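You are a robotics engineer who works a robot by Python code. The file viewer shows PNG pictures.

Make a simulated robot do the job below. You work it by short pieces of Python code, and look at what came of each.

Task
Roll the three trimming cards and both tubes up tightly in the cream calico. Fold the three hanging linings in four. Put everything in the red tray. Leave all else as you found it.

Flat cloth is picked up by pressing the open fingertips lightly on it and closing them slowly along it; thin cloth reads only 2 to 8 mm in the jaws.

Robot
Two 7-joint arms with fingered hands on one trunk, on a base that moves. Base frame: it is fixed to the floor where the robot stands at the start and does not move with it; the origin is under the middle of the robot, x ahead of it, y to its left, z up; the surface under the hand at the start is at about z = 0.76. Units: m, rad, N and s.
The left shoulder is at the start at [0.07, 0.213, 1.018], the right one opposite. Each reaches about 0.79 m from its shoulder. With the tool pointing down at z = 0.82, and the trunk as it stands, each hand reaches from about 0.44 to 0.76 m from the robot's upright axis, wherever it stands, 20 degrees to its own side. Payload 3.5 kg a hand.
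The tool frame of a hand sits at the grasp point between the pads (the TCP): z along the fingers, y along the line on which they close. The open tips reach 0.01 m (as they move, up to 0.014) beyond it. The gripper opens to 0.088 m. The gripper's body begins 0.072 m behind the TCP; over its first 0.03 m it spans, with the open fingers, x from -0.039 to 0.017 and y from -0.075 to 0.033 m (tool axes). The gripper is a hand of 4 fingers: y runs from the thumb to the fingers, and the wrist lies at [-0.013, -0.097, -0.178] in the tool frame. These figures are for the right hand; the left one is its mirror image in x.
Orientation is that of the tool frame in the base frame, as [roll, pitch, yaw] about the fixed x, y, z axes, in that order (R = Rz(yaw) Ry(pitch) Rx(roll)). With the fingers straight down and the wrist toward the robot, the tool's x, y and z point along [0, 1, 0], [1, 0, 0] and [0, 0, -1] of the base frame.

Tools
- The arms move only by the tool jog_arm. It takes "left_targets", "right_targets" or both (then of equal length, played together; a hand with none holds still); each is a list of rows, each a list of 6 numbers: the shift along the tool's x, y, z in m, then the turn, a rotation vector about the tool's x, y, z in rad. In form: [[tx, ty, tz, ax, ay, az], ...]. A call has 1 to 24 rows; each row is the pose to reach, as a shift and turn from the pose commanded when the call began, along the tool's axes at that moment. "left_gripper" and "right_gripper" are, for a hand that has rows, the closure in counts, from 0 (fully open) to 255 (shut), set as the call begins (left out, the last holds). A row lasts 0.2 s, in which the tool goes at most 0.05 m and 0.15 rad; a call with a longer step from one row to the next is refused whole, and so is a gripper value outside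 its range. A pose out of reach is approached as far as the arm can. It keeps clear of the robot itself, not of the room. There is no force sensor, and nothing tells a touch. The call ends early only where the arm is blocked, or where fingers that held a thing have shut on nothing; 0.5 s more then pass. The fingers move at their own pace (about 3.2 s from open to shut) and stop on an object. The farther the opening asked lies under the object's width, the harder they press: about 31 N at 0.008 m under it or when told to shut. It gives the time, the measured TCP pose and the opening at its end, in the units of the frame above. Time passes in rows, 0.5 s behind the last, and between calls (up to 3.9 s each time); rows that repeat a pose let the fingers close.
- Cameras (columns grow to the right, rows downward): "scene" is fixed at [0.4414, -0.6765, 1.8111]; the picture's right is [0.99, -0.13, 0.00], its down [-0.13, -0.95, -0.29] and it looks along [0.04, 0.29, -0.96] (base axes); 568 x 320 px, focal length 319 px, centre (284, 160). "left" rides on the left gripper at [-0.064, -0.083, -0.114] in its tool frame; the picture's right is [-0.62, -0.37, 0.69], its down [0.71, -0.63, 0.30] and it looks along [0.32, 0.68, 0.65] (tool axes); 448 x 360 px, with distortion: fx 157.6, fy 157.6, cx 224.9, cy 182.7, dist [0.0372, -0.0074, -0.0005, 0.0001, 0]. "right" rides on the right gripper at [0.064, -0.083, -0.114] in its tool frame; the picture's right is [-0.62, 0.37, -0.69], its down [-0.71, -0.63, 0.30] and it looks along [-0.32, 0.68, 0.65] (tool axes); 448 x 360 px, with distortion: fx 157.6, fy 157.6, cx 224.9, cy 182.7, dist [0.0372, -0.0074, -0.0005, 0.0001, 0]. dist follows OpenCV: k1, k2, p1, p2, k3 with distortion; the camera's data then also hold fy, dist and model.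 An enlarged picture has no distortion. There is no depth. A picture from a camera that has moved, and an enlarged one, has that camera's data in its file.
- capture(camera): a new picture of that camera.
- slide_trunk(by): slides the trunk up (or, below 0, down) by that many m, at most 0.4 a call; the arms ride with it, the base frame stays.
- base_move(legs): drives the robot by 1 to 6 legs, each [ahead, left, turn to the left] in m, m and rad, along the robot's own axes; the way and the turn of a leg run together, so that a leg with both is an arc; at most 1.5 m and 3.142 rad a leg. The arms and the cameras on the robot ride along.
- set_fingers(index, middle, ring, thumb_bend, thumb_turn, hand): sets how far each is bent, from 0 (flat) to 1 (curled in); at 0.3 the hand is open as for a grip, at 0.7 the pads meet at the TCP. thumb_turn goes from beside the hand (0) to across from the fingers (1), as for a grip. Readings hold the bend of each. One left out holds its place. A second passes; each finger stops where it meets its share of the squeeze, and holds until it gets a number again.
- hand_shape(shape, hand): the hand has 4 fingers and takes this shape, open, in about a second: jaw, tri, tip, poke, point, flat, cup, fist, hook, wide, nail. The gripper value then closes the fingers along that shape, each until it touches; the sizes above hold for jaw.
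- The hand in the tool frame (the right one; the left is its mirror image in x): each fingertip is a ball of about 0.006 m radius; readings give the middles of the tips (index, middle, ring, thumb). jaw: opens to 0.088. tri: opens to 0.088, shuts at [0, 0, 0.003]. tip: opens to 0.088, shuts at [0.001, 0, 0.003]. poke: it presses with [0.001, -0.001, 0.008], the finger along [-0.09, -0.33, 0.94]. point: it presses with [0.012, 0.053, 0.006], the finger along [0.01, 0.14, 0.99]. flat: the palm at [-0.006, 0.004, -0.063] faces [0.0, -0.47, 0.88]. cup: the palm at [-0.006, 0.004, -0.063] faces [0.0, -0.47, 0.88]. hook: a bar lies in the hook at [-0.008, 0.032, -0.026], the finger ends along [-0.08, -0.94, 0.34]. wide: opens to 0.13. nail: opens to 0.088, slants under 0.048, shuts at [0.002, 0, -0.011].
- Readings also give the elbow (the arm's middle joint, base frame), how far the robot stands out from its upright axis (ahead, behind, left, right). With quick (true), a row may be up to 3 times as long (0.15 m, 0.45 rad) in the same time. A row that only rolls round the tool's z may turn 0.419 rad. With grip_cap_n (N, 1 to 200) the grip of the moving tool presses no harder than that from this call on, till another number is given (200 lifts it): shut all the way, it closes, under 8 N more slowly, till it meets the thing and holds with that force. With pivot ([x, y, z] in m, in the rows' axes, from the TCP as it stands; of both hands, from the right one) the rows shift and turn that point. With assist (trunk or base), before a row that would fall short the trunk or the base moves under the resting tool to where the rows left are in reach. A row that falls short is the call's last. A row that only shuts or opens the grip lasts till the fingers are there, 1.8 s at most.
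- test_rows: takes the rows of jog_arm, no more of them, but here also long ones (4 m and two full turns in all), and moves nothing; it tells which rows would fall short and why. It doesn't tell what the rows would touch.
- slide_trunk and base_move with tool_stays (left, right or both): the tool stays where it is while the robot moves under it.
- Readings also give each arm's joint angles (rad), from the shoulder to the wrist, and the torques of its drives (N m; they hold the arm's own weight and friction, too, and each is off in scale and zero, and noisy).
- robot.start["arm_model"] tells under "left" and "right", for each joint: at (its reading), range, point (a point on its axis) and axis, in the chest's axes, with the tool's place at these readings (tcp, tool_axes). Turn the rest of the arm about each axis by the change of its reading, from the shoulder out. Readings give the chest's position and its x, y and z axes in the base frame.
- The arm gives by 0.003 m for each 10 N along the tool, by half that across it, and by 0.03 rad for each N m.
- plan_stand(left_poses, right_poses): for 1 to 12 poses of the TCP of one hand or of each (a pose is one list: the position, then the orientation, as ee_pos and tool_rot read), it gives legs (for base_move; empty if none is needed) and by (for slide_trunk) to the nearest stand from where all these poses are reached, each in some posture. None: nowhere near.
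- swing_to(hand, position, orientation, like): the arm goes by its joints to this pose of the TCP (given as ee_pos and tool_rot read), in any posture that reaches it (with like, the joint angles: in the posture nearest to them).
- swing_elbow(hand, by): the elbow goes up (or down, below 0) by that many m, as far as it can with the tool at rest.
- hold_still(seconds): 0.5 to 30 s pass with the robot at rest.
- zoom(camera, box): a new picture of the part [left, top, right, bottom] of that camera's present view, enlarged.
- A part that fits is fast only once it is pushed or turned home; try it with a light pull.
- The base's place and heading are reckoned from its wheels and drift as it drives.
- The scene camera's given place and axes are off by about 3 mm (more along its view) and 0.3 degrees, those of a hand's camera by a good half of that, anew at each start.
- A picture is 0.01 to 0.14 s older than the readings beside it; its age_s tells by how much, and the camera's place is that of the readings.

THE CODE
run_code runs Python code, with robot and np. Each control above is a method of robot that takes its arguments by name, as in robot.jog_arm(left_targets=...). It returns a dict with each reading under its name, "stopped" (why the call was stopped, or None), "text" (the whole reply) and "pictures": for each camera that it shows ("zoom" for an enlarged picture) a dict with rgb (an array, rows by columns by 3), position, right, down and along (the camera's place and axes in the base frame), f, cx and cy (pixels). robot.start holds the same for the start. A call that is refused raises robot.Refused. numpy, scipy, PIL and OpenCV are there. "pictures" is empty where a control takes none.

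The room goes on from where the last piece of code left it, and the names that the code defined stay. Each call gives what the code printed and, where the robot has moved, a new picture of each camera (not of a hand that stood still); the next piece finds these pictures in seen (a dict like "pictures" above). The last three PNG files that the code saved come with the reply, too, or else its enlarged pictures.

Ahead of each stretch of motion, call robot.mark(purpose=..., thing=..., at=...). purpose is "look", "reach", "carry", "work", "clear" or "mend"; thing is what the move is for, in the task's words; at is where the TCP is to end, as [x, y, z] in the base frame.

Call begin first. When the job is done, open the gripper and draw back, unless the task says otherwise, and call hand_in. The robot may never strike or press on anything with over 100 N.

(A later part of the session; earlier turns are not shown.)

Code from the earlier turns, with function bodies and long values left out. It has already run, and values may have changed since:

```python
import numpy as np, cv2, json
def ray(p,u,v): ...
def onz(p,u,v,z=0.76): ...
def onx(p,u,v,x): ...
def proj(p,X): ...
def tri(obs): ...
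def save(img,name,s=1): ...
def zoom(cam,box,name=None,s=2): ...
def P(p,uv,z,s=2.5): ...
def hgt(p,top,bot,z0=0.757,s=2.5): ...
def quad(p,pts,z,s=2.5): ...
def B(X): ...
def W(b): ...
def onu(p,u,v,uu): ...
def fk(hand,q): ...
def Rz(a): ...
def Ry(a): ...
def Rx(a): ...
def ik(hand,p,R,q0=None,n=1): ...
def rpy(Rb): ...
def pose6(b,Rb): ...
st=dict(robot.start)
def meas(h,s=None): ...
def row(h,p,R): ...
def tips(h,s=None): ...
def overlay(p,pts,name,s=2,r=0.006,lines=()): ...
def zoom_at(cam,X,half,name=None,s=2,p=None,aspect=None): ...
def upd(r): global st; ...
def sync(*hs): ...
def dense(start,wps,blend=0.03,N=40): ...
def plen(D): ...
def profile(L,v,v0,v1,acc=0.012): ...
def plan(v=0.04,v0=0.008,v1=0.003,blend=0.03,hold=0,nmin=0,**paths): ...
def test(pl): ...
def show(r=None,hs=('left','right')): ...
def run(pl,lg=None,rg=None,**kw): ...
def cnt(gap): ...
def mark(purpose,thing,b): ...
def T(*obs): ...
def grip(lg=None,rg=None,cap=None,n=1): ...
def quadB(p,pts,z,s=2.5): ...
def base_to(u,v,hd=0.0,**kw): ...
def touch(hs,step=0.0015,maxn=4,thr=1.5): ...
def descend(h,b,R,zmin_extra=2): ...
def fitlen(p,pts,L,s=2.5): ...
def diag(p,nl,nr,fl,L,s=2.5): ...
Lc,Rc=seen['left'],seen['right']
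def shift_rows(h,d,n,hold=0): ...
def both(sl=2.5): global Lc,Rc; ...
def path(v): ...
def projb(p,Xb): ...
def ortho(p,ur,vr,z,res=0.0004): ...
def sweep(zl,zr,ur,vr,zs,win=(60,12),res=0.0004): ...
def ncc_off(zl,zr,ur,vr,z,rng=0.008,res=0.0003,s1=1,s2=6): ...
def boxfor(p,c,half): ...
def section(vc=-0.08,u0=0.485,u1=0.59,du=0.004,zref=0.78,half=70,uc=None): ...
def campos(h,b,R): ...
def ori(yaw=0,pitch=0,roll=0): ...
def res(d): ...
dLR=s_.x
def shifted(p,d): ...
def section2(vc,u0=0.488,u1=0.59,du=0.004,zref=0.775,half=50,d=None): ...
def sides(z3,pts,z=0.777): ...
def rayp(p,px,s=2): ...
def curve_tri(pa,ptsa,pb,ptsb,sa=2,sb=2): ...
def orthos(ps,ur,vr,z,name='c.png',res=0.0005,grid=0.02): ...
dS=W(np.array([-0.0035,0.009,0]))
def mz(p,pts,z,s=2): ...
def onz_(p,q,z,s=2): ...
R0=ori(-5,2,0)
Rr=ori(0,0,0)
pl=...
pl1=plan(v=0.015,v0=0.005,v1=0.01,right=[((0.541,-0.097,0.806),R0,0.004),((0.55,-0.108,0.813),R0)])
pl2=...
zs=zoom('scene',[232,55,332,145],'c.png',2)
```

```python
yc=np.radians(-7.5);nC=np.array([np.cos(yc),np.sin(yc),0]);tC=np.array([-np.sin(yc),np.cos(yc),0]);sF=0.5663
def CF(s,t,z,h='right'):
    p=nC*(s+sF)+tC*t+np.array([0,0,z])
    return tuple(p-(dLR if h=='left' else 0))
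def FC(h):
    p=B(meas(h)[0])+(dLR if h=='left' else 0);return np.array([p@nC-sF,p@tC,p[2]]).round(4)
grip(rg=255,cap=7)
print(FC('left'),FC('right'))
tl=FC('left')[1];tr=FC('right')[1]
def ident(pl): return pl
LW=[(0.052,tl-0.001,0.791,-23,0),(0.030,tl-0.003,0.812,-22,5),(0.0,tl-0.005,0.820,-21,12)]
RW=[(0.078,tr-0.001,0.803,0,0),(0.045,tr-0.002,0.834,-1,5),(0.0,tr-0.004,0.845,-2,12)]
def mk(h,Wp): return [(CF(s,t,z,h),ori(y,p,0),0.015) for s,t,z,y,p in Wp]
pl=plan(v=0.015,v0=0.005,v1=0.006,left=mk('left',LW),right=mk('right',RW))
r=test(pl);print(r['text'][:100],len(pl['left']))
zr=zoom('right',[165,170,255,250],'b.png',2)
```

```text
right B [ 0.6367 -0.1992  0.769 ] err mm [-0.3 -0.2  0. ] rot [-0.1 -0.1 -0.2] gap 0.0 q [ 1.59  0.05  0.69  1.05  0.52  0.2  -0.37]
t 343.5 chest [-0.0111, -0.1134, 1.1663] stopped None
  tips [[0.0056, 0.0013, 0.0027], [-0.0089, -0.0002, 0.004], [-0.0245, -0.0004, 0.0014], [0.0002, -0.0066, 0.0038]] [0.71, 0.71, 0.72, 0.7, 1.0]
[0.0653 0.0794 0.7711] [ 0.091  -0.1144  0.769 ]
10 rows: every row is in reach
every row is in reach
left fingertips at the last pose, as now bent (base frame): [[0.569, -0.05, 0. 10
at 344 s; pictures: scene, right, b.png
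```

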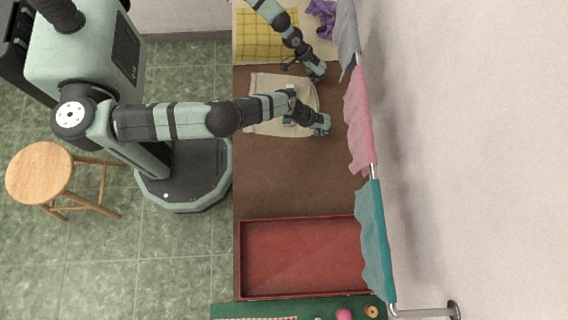

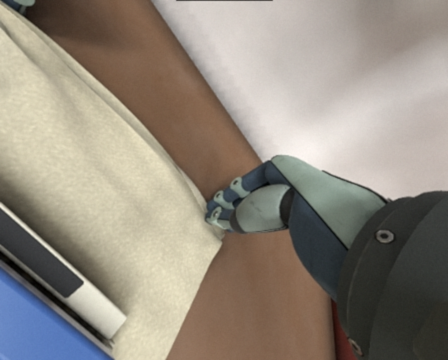

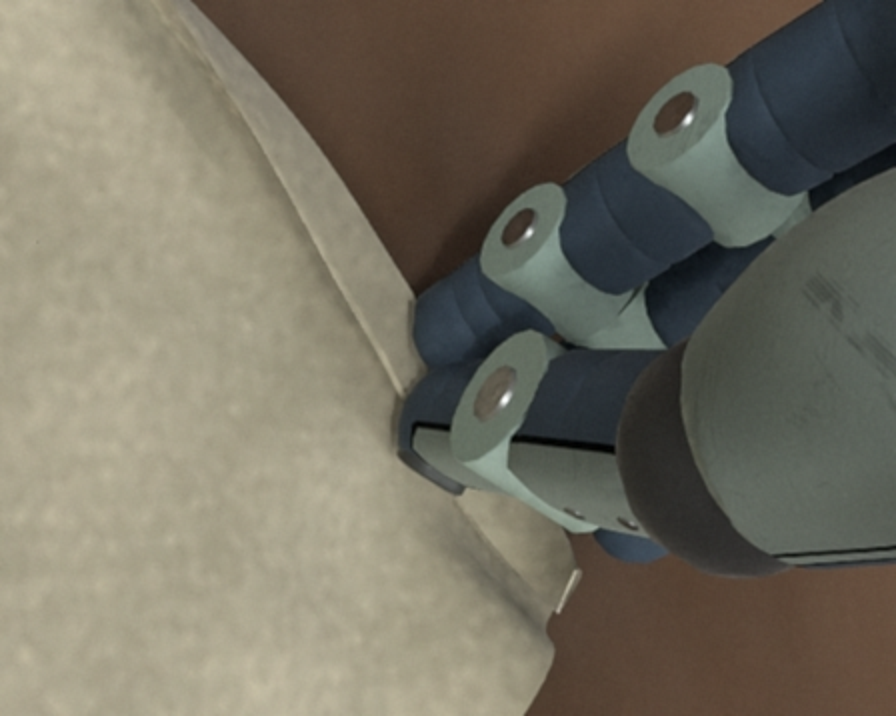

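```python
zl=zoom('left',[280,0,360,64],'a.png',2)
zs2=zoom('scene',[300,112,336,140],'b.png',2)
```

```text
at 344 s; pictures: a.png, b.png
```

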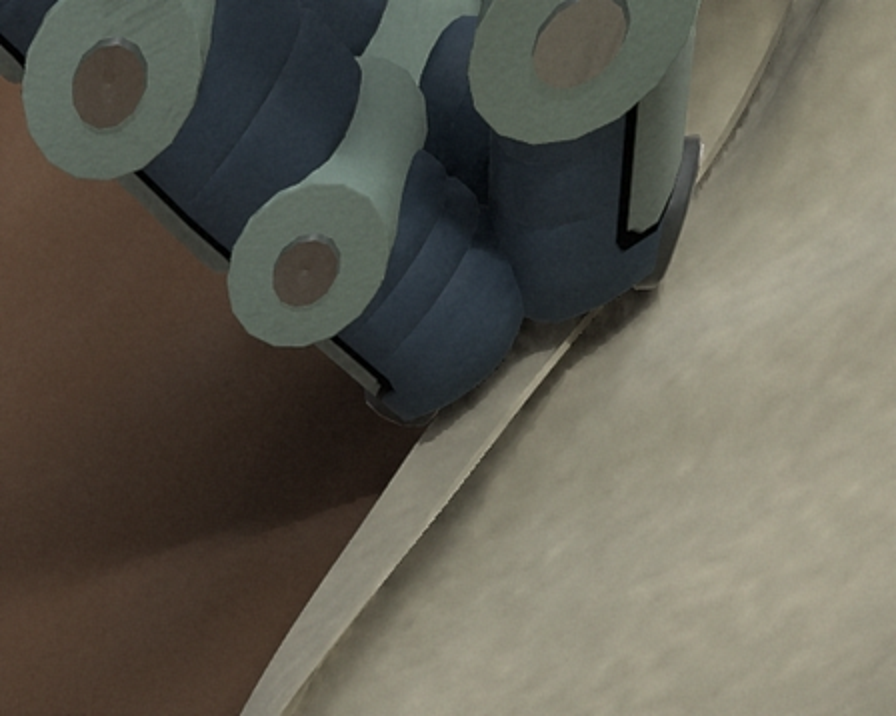

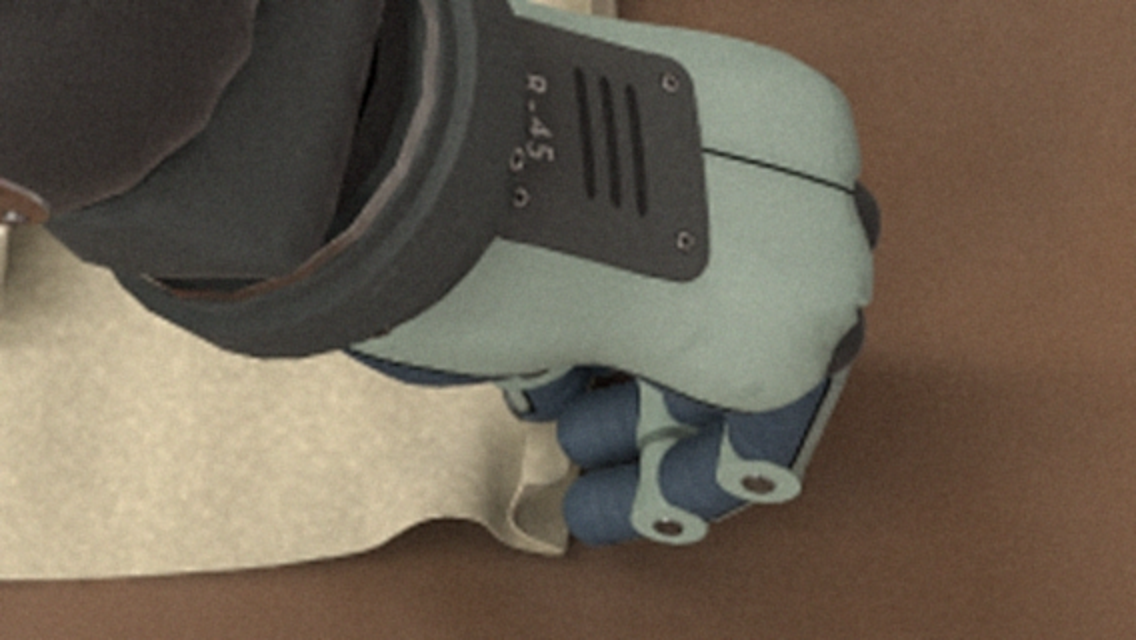

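```python
mark('mend','cream calico',(0.635,-0.199,0.765))
Rr=ori(0,0,0)
pl=plan(v=0.004,v0=0.004,v1=0.002,nmin=7,right=[((0.637,-0.199,0.774),Rr,0.001),((0.635,-0.199,0.774),Rr,0.001),((0.635,-0.199,0.7675),Rr)])
r=run(pl,rg=cnt(0.028),grip_cap_n=7)
touch(['right'],step=0.0015,maxn=3)
zl=zoom('left',[270,0,360,70],'a.png',2)
zr=zoom('right',[165,170,255,250],'b.png',2)
```

```text
right B [ 0.6349 -0.1995  0.7673] err mm [-0.1 -0.5 -0.2] rot [-0.1  0.  -0.2] gap 0.0275 q [ 1.58  0.07  0.72  1.06  0.54  0.22 -0.39]
t 345.2 chest [-0.0109, -0.1132, 1.1651] stopped None
right z 0.766 lag 0.2 dtau [-0.6 -0.1  0.   0.2  0.1 -0.1  0. ] [[0.005, 0.0203, 0.0032], [-0.009, 0.0202, 0.0033], [-0.0226, 0.0207, 0.0009], [0.0006, -0.0209, 0.0033]]
right z 0.7659 lag 1.6 dtau [-1.9 -0.4 -0.3  0.4  0.1 -0.2 -0. ] [[0.005, 0.0203, 0.0032], [-0.009, 0.0202, 0.0033], [-0.0226, 0.0207, 0.0009], [-0.001, -0.0205, 0.0025]]
at 346 s; pictures: scene, right, a.png, b.png
```

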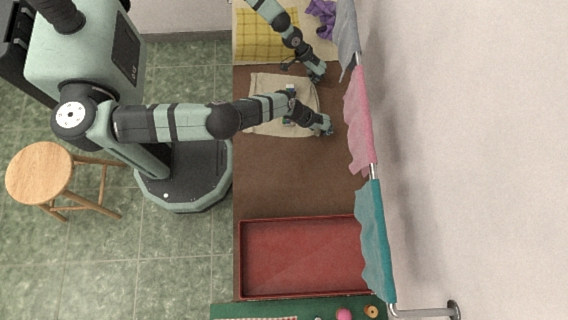

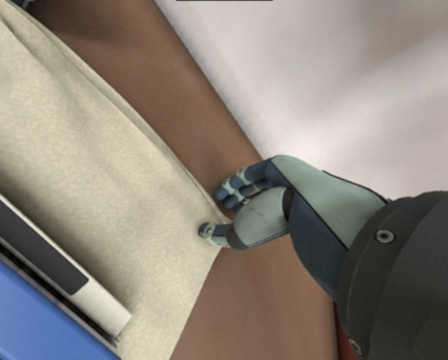

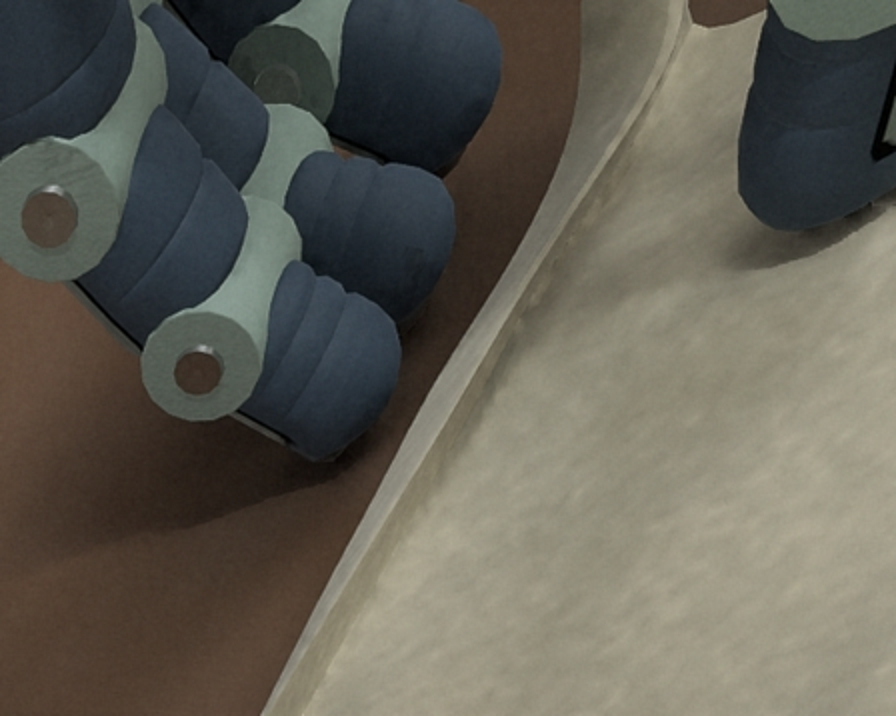

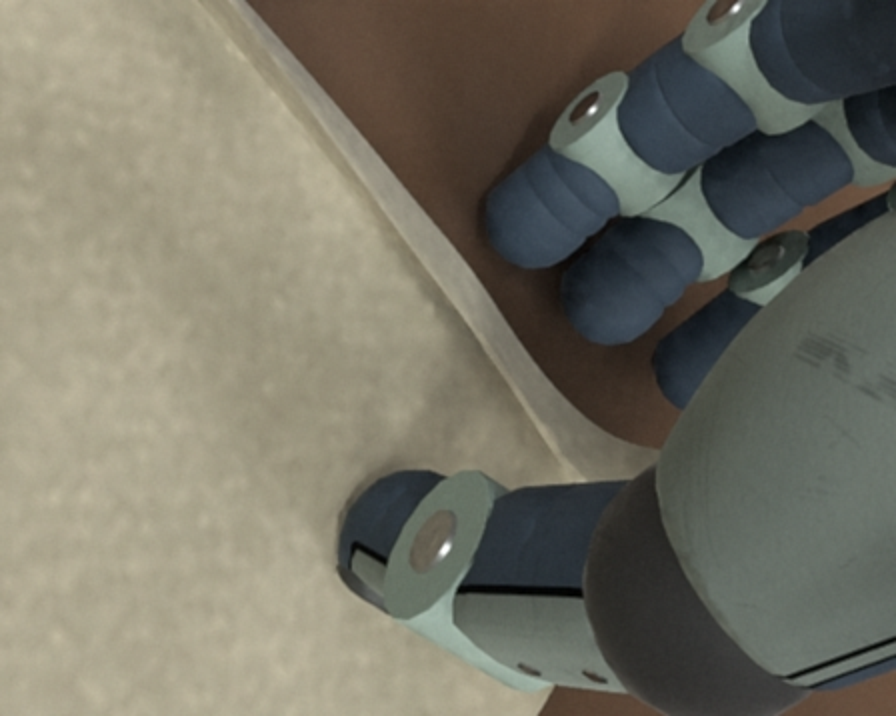

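```python
mark('reach','cream calico',(0.633,-0.199,0.766))
run({'right':shift_rows('right',(-0.002,0,0.001),2,hold=5)},rg=255,grip_cap_n=7)
print(st['right_fingertips'])
zl=zoom('left',[280,0,360,64],'a.png',2)
zr=zoom('right',[165,170,255,250],'b.png',2)
zs=zoom('scene',[232,55,332,145],'c.png',2)
```

```text
right B [ 0.6335 -0.1991  0.7668] err mm [ 0.5 -0.1  1.3] rot [-0.1 -0.1 -0.2] gap 0.0 q [ 1.58  0.07  0.72  1.06  0.54  0.22 -0.39]
t 348.3 chest [-0.0113, -0.1131, 1.1652] stopped None
[[0.0046, 0.0034, 0.004], [-0.0088, 0.0022, 0.0038], [-0.023, -0.0008, 0.0009], [0.0001, -0.0074, 0.0043]]
at 348 s; pictures: scene, right, a.png, b.png, c.png
```

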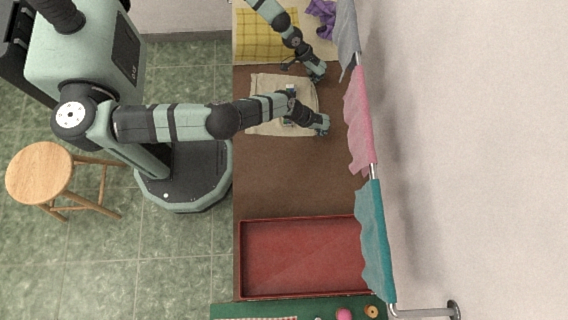

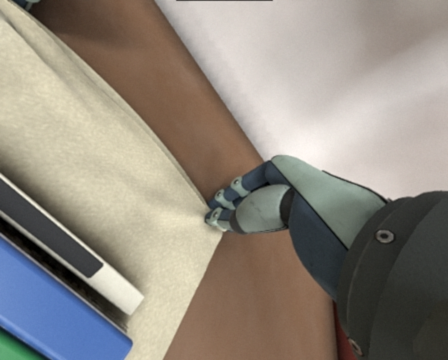

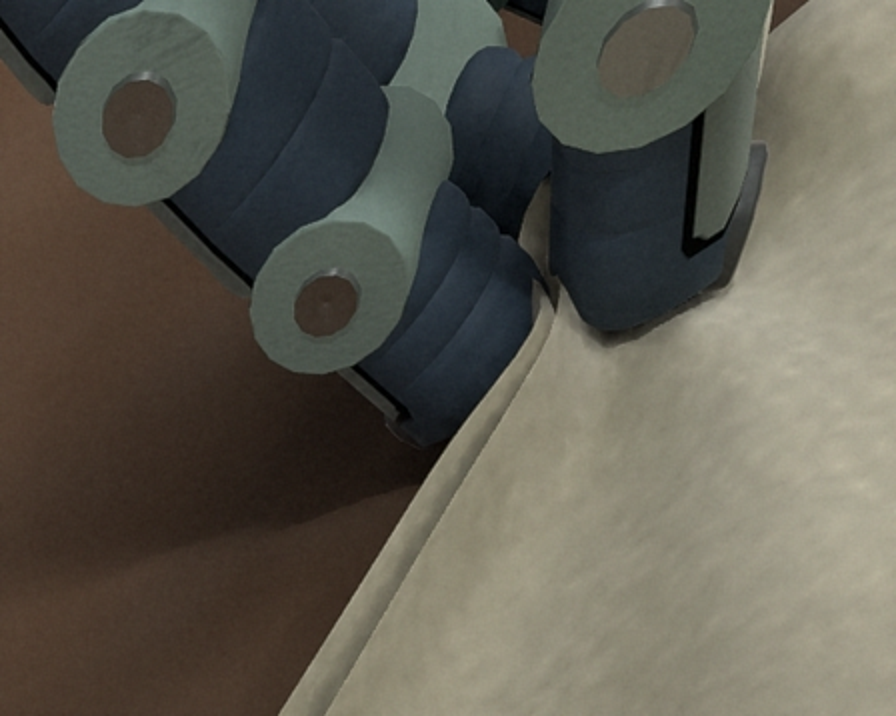

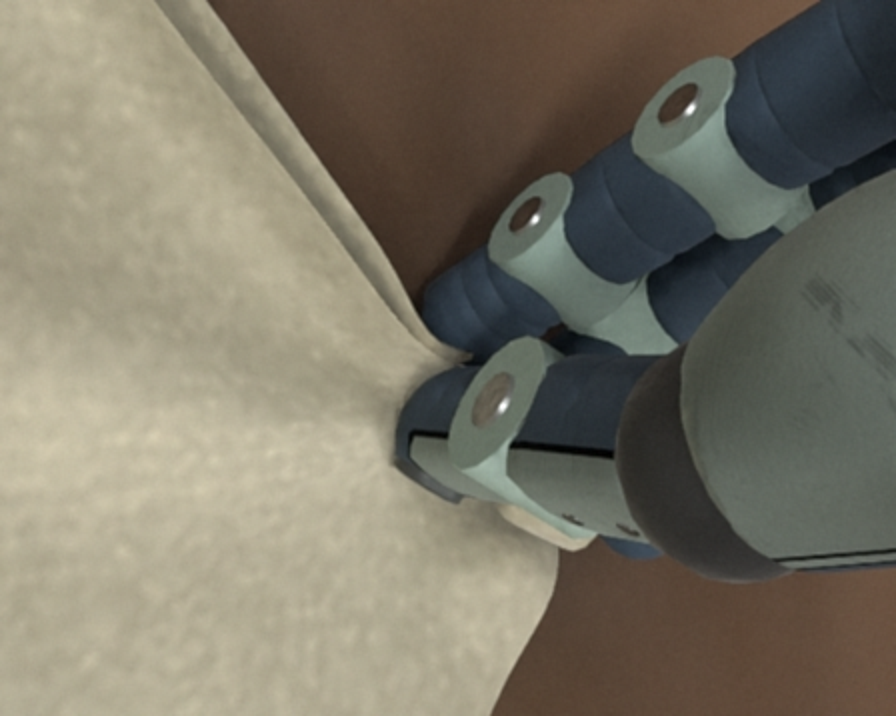

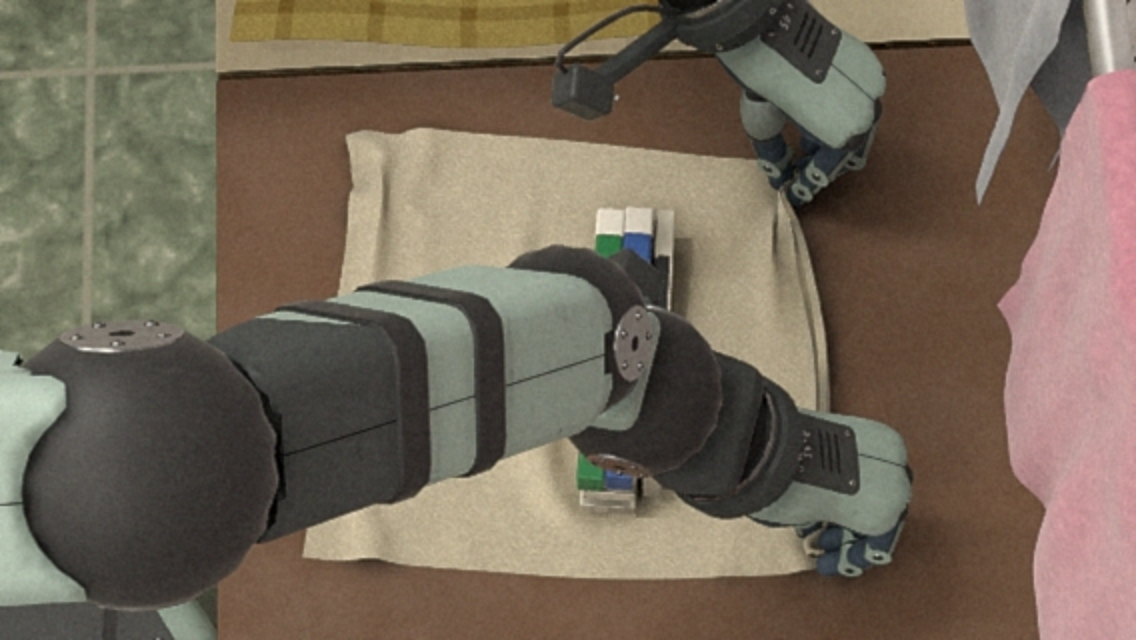

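```python
yc=np.radians(-6);nC=np.array([np.cos(yc),np.sin(yc),0]);tC=np.array([-np.sin(yc),np.cos(yc),0]);sF=0.5674
print(FC('left'),FC('right'))
tl=FC('left')[1];tr=FC('right')[1]
LW=[(0.052,tl-0.001,0.792,-23,0),(0.030,tl-0.003,0.812,-22,5),(0.0,tl-0.005,0.820,-21,12),(-0.016,tl-0.006,0.814,-20,18),(-0.026,tl-0.006,0.802,-20,24)]
RW=[(0.069,tr-0.001,0.799,0,0),(0.040,tr-0.002,0.827,-1,5),(0.0,tr-0.003,0.838,-2,12),(-0.028,tr-0.004,0.826,-2,18),(-0.044,tr-0.005,0.800,-2,24)]
pl=plan(v=0.012,v0=0.005,v1=0.003,left=mk('left',LW),right=mk('right',RW))
r=test(pl);print(r['text'][:100],len(pl['left']))
if 'every row' in r['text']:
    mark('work','cream calico',CF(-0.044,tr-0.005,0.80))
    run(pl)
    print(st['left_fingertips'],st['right_fingertips'])
    both();zs=zoom('scene',[232,55,332,145],'c.png',2)
```

```text
[0.0661 0.0628 0.7712] [ 0.0835 -0.1318  0.7668]
16 rows: every row is in reach
every row is in reach
left fingertips at the last pose, as now bent (base frame): [[0.543, -0.048, 0 16
left B [0.5427 0.0054 0.7977] err mm [-0.4 -0.4 -0.2] rot [ 0.  -0.2  0.2] gap 0.0 q [ 1.62  0.5   0.49  1.79 -0.48  0.78 -1.25]
right B [ 0.5064 -0.1912  0.8003] err mm [ 0.2 -0.5  0.3] rot [0.3 0.  0.1] gap 0.0 q [1.58 0.12 0.79 1.83 1.07 1.22 0.3 ]
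t 352.0 chest [-0.0111, -0.1131, 1.1661] stopped None
[[-0.0053, 0.0026, 0.0043], [0.0089, 0.0002, 0.0039], [0.0231, -0.0009, 0.0], [0.0001, -0.0079, 0.0033]] [[0.005, 0.0055, 0.0038], [-0.0095, 0.0038, 0.0043], [-0.023, -0.0008, 0.0009], [-0.0009, -0.0052, 0.0036]]
at 352 s; pictures: scene, right, left, a.png, b.png, c.png
```

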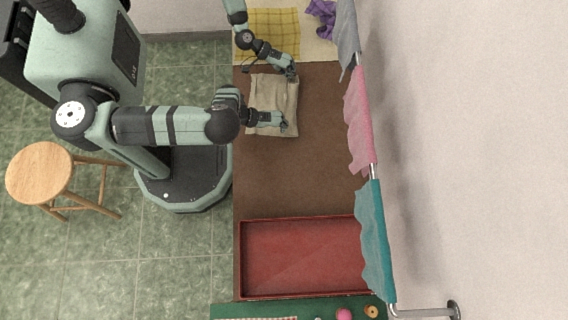

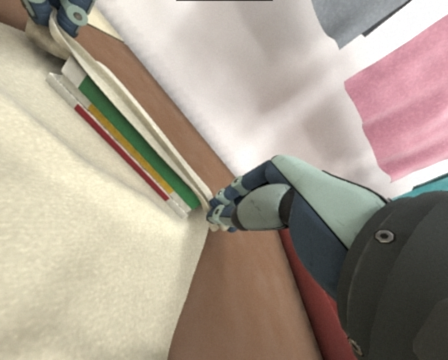

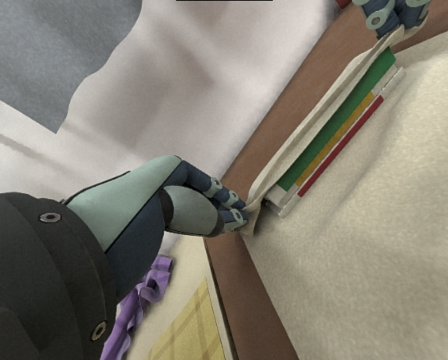

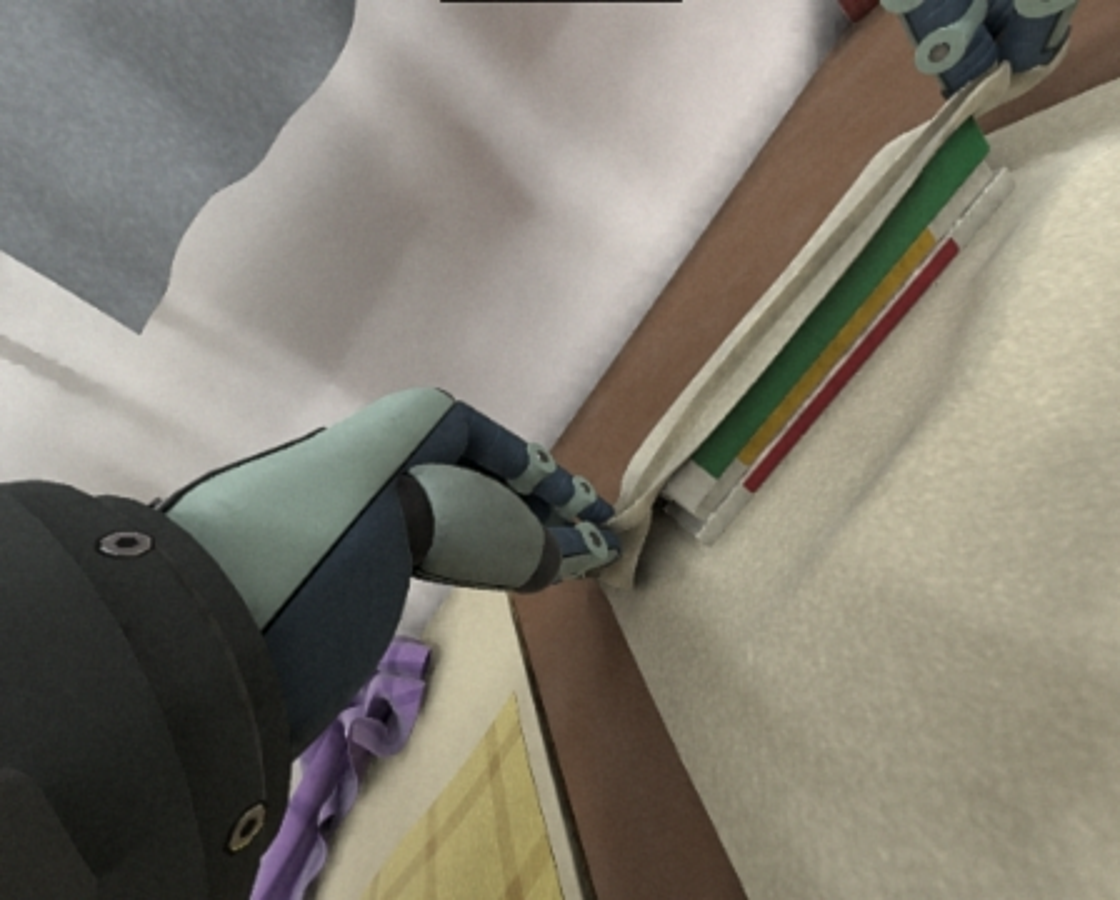

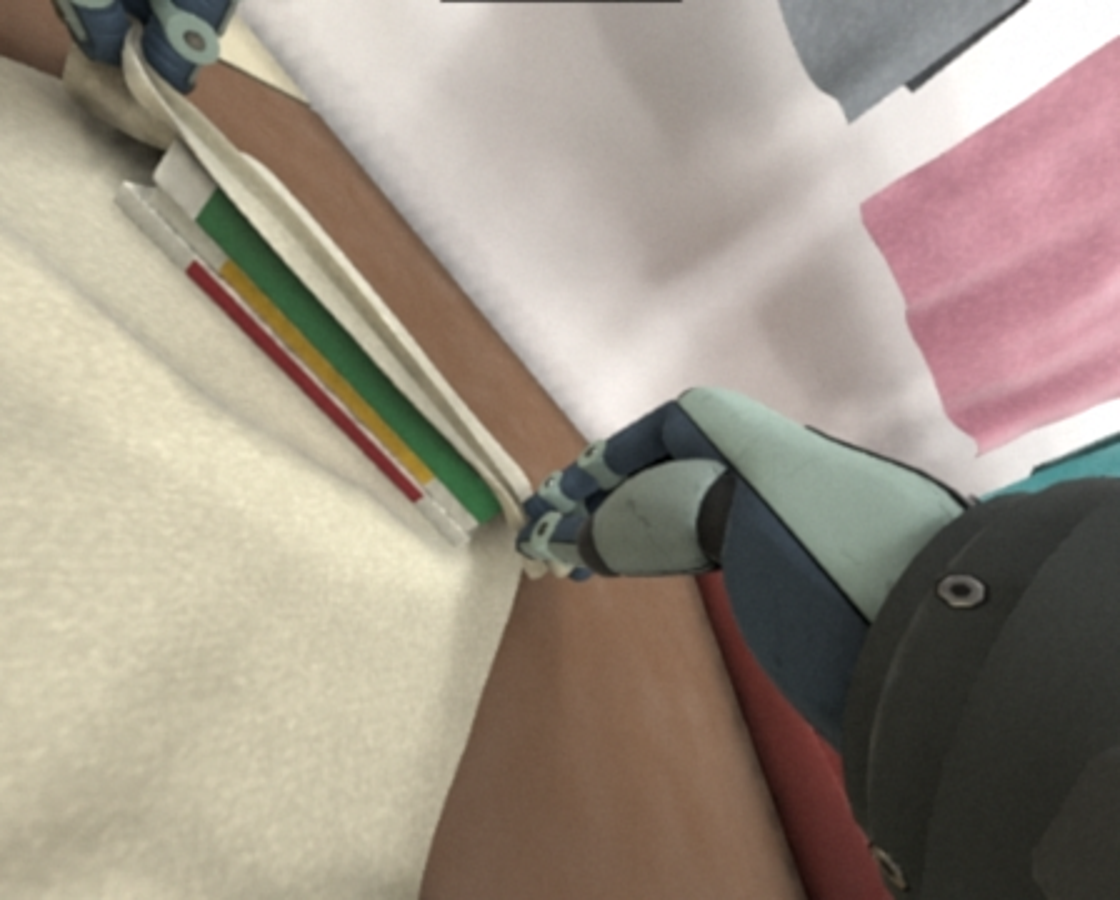

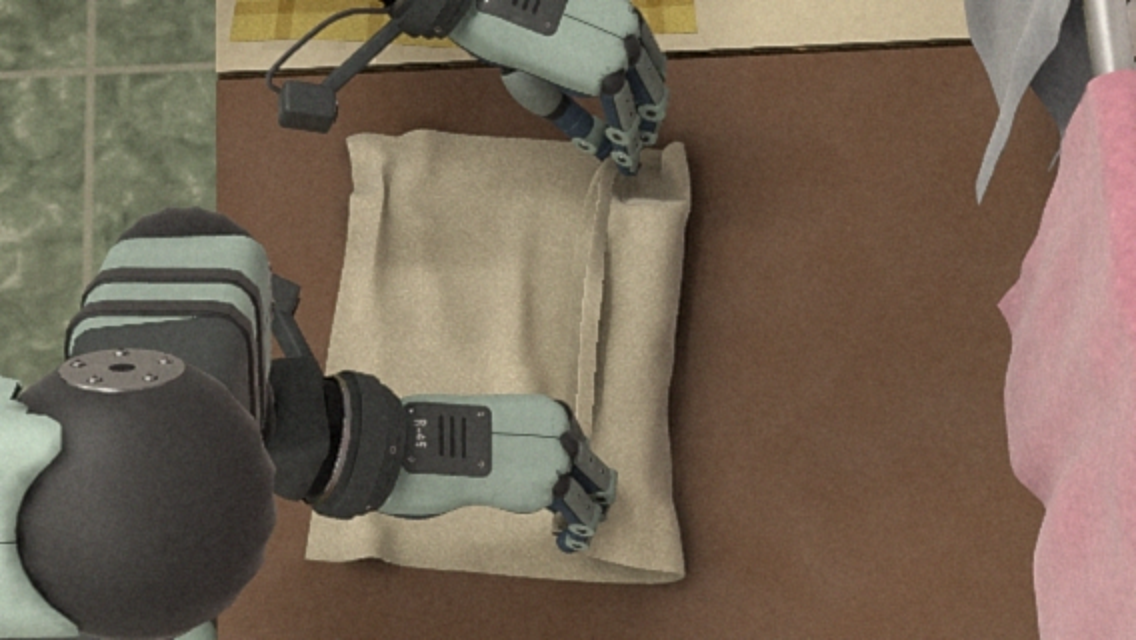

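```python
zl=zoom('left',[215,150,325,250],'a.png',2)
zs=zoom('scene',[265,60,315,140])
orthos([shifted(zs,dS),shifted(Lc,dLR),Rc],(0.44,0.62),(-0.25,0.05),0.762,res=0.0004,grid=0.01)
zs2=zoom('scene',[278,112,312,140],'b.png',2)
```

```text
at 352 s; pictures: a.png, c.png, b.png
```

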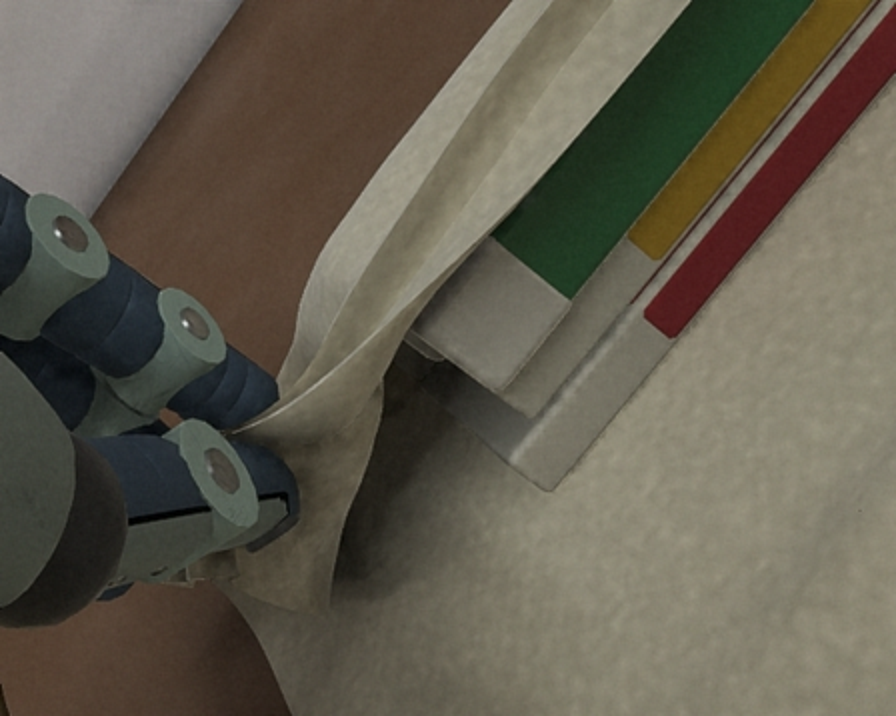

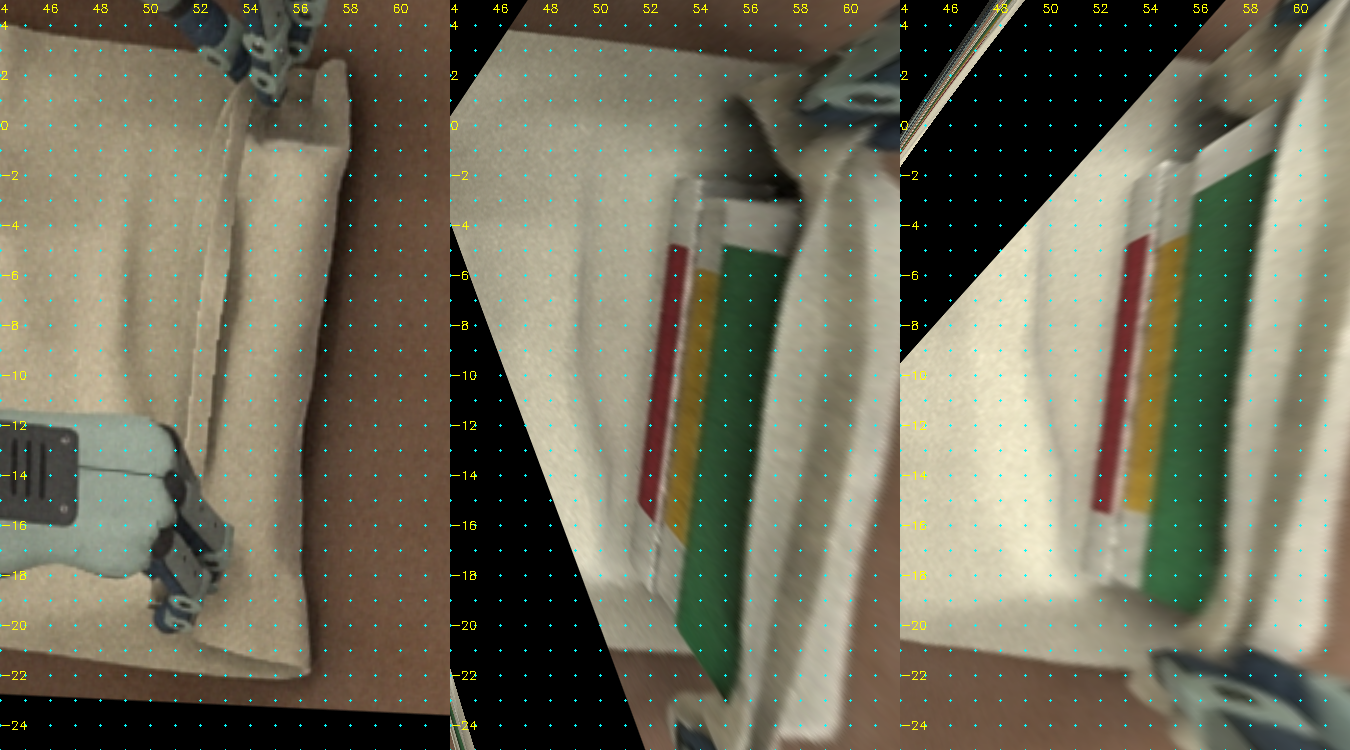

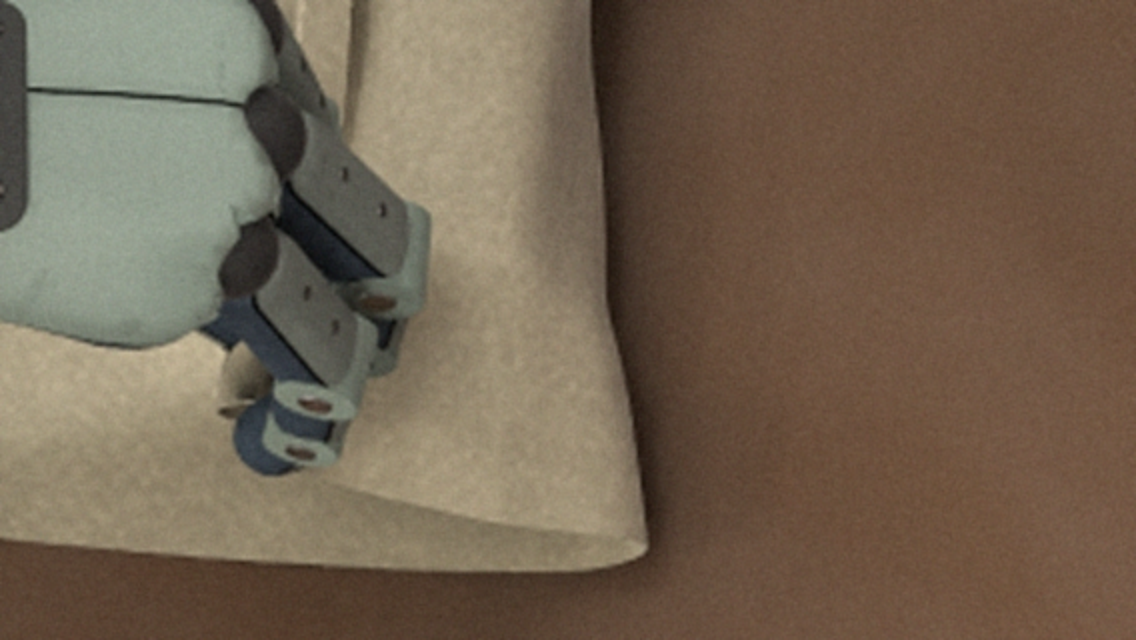

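```python
LW=[(-0.036,tl-0.006,0.798,-20,26),(-0.043,tl-0.006,0.789,-20,28)]
RW=[(-0.048,tr-0.005,0.793,-2,25),(-0.049,tr-0.005,0.784,-2,26)]
pl=plan(v=0.004,v0=0.003,v1=0.003,left=mk('left',LW),right=mk('right',RW))
r=test(pl);print(r['text'][:100],len(pl['left']))
if 'every row' in r['text']:
    mark('work','cream calico',CF(-0.049,tr-0.005,0.784))
    run(pl)
    print(st['left_fingertips'],st['right_fingertips'])
    both();zs=zoom('scene',[232,55,332,145],'c.png',2)
```

```text
6 rows: every row is in reach
every row is in reach
left fingertips at the last pose, as now bent (base frame): [[0.527, -0.045, 0 6
left B [0.527  0.0077 0.7852] err mm [0.7 0.2 0.3] rot [ 0.2 -0.3  0.1] gap 0.0 q [ 1.54  0.48  0.41  1.78 -0.76  0.84 -1.43]
right B [ 0.5016 -0.1911  0.7845] err mm [ 0.3 -0.8  0.5] rot [ 0.2 -0.1  0.1] gap 0.0 q [1.51 0.1  0.78 1.78 1.09 1.3  0.32]
t 353.7 chest [-0.0116, -0.1129, 1.1662] stopped None
[[-0.0053, 0.0026, 0.0043], [0.0089, 0.0002, 0.0039], [0.0231, -0.0009, 0.0], [0.0001, -0.0079, 0.0033]] [[0.005, 0.0055, 0.0038], [-0.0095, 0.0038, 0.0043], [-0.023, -0.0008, 0.0009], [-0.0009, -0.0052, 0.0036]]
at 354 s; pictures: scene, right, left, a.png, b.png, c.png
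```

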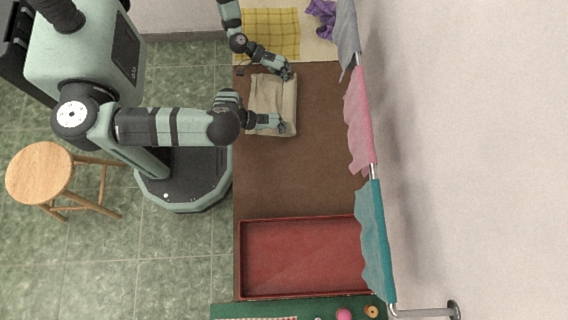

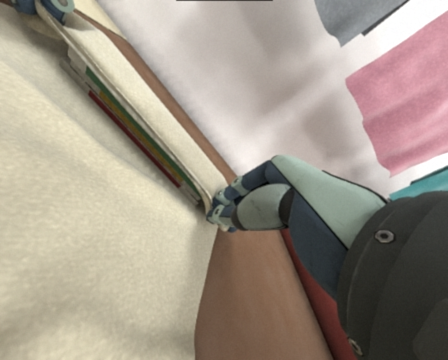

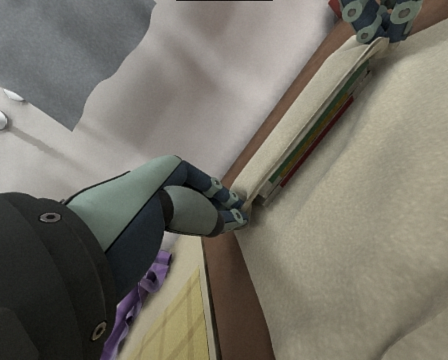

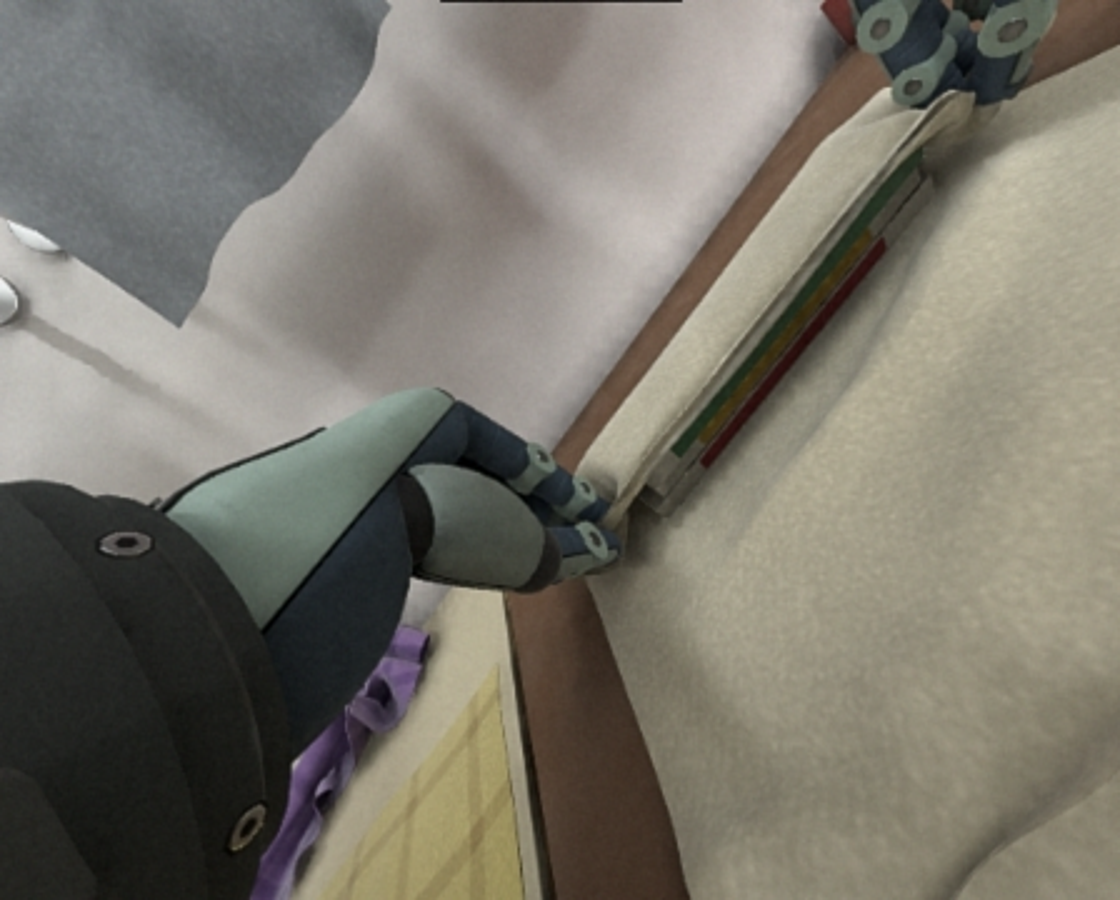

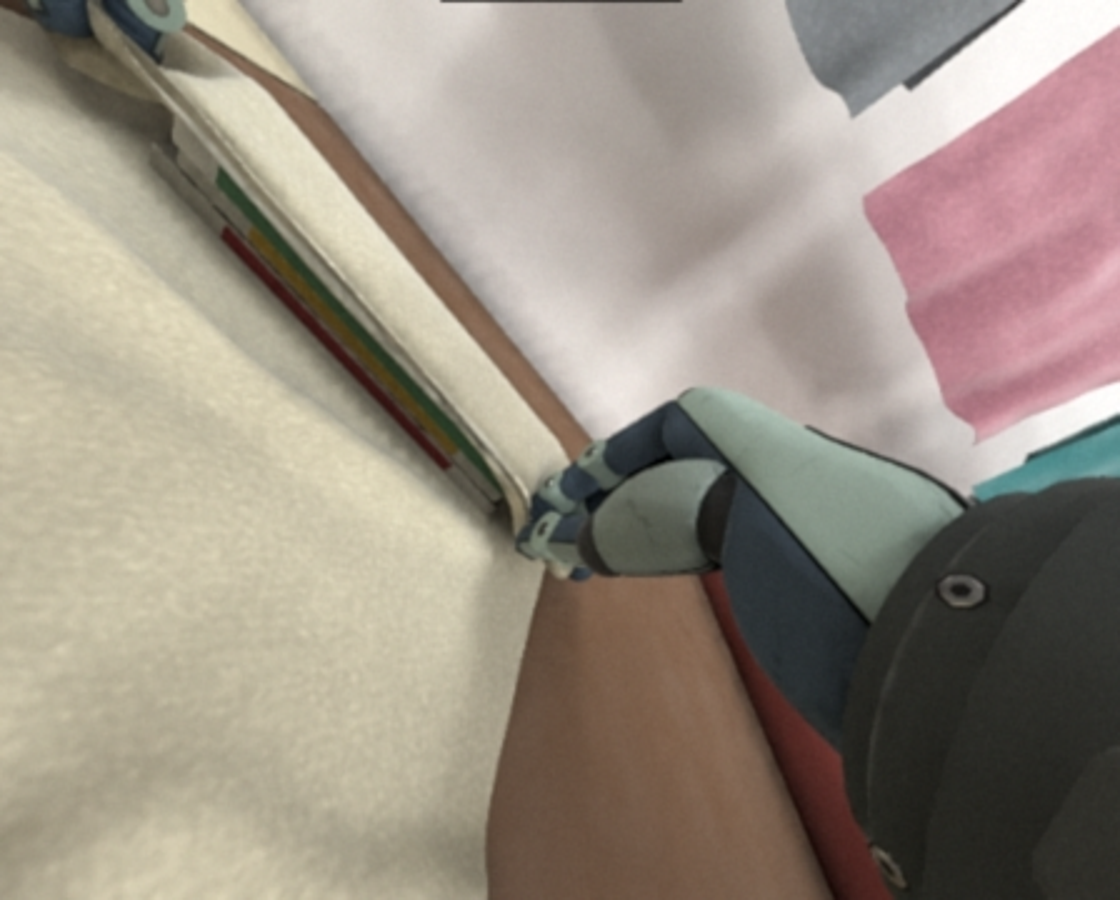

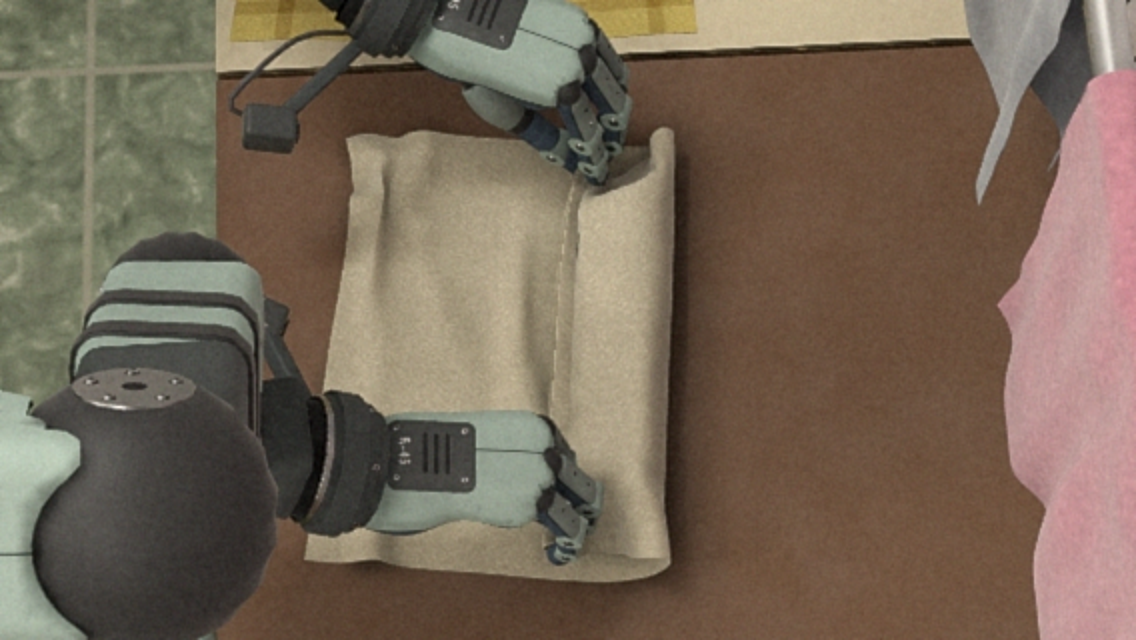

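```python
zs=zoom('scene',[265,60,315,140])
orthos([shifted(zs,dS),shifted(Lc,dLR),Rc],(0.44,0.62),(-0.25,0.05),0.762,res=0.0004,grid=0.01)
zs2=zoom('scene',[278,112,312,140],'b.png',2)
zl=zoom('left',[215,150,325,250],'a.png',2)
```

```text
at 354 s; pictures: c.png, b.png, a.png
```

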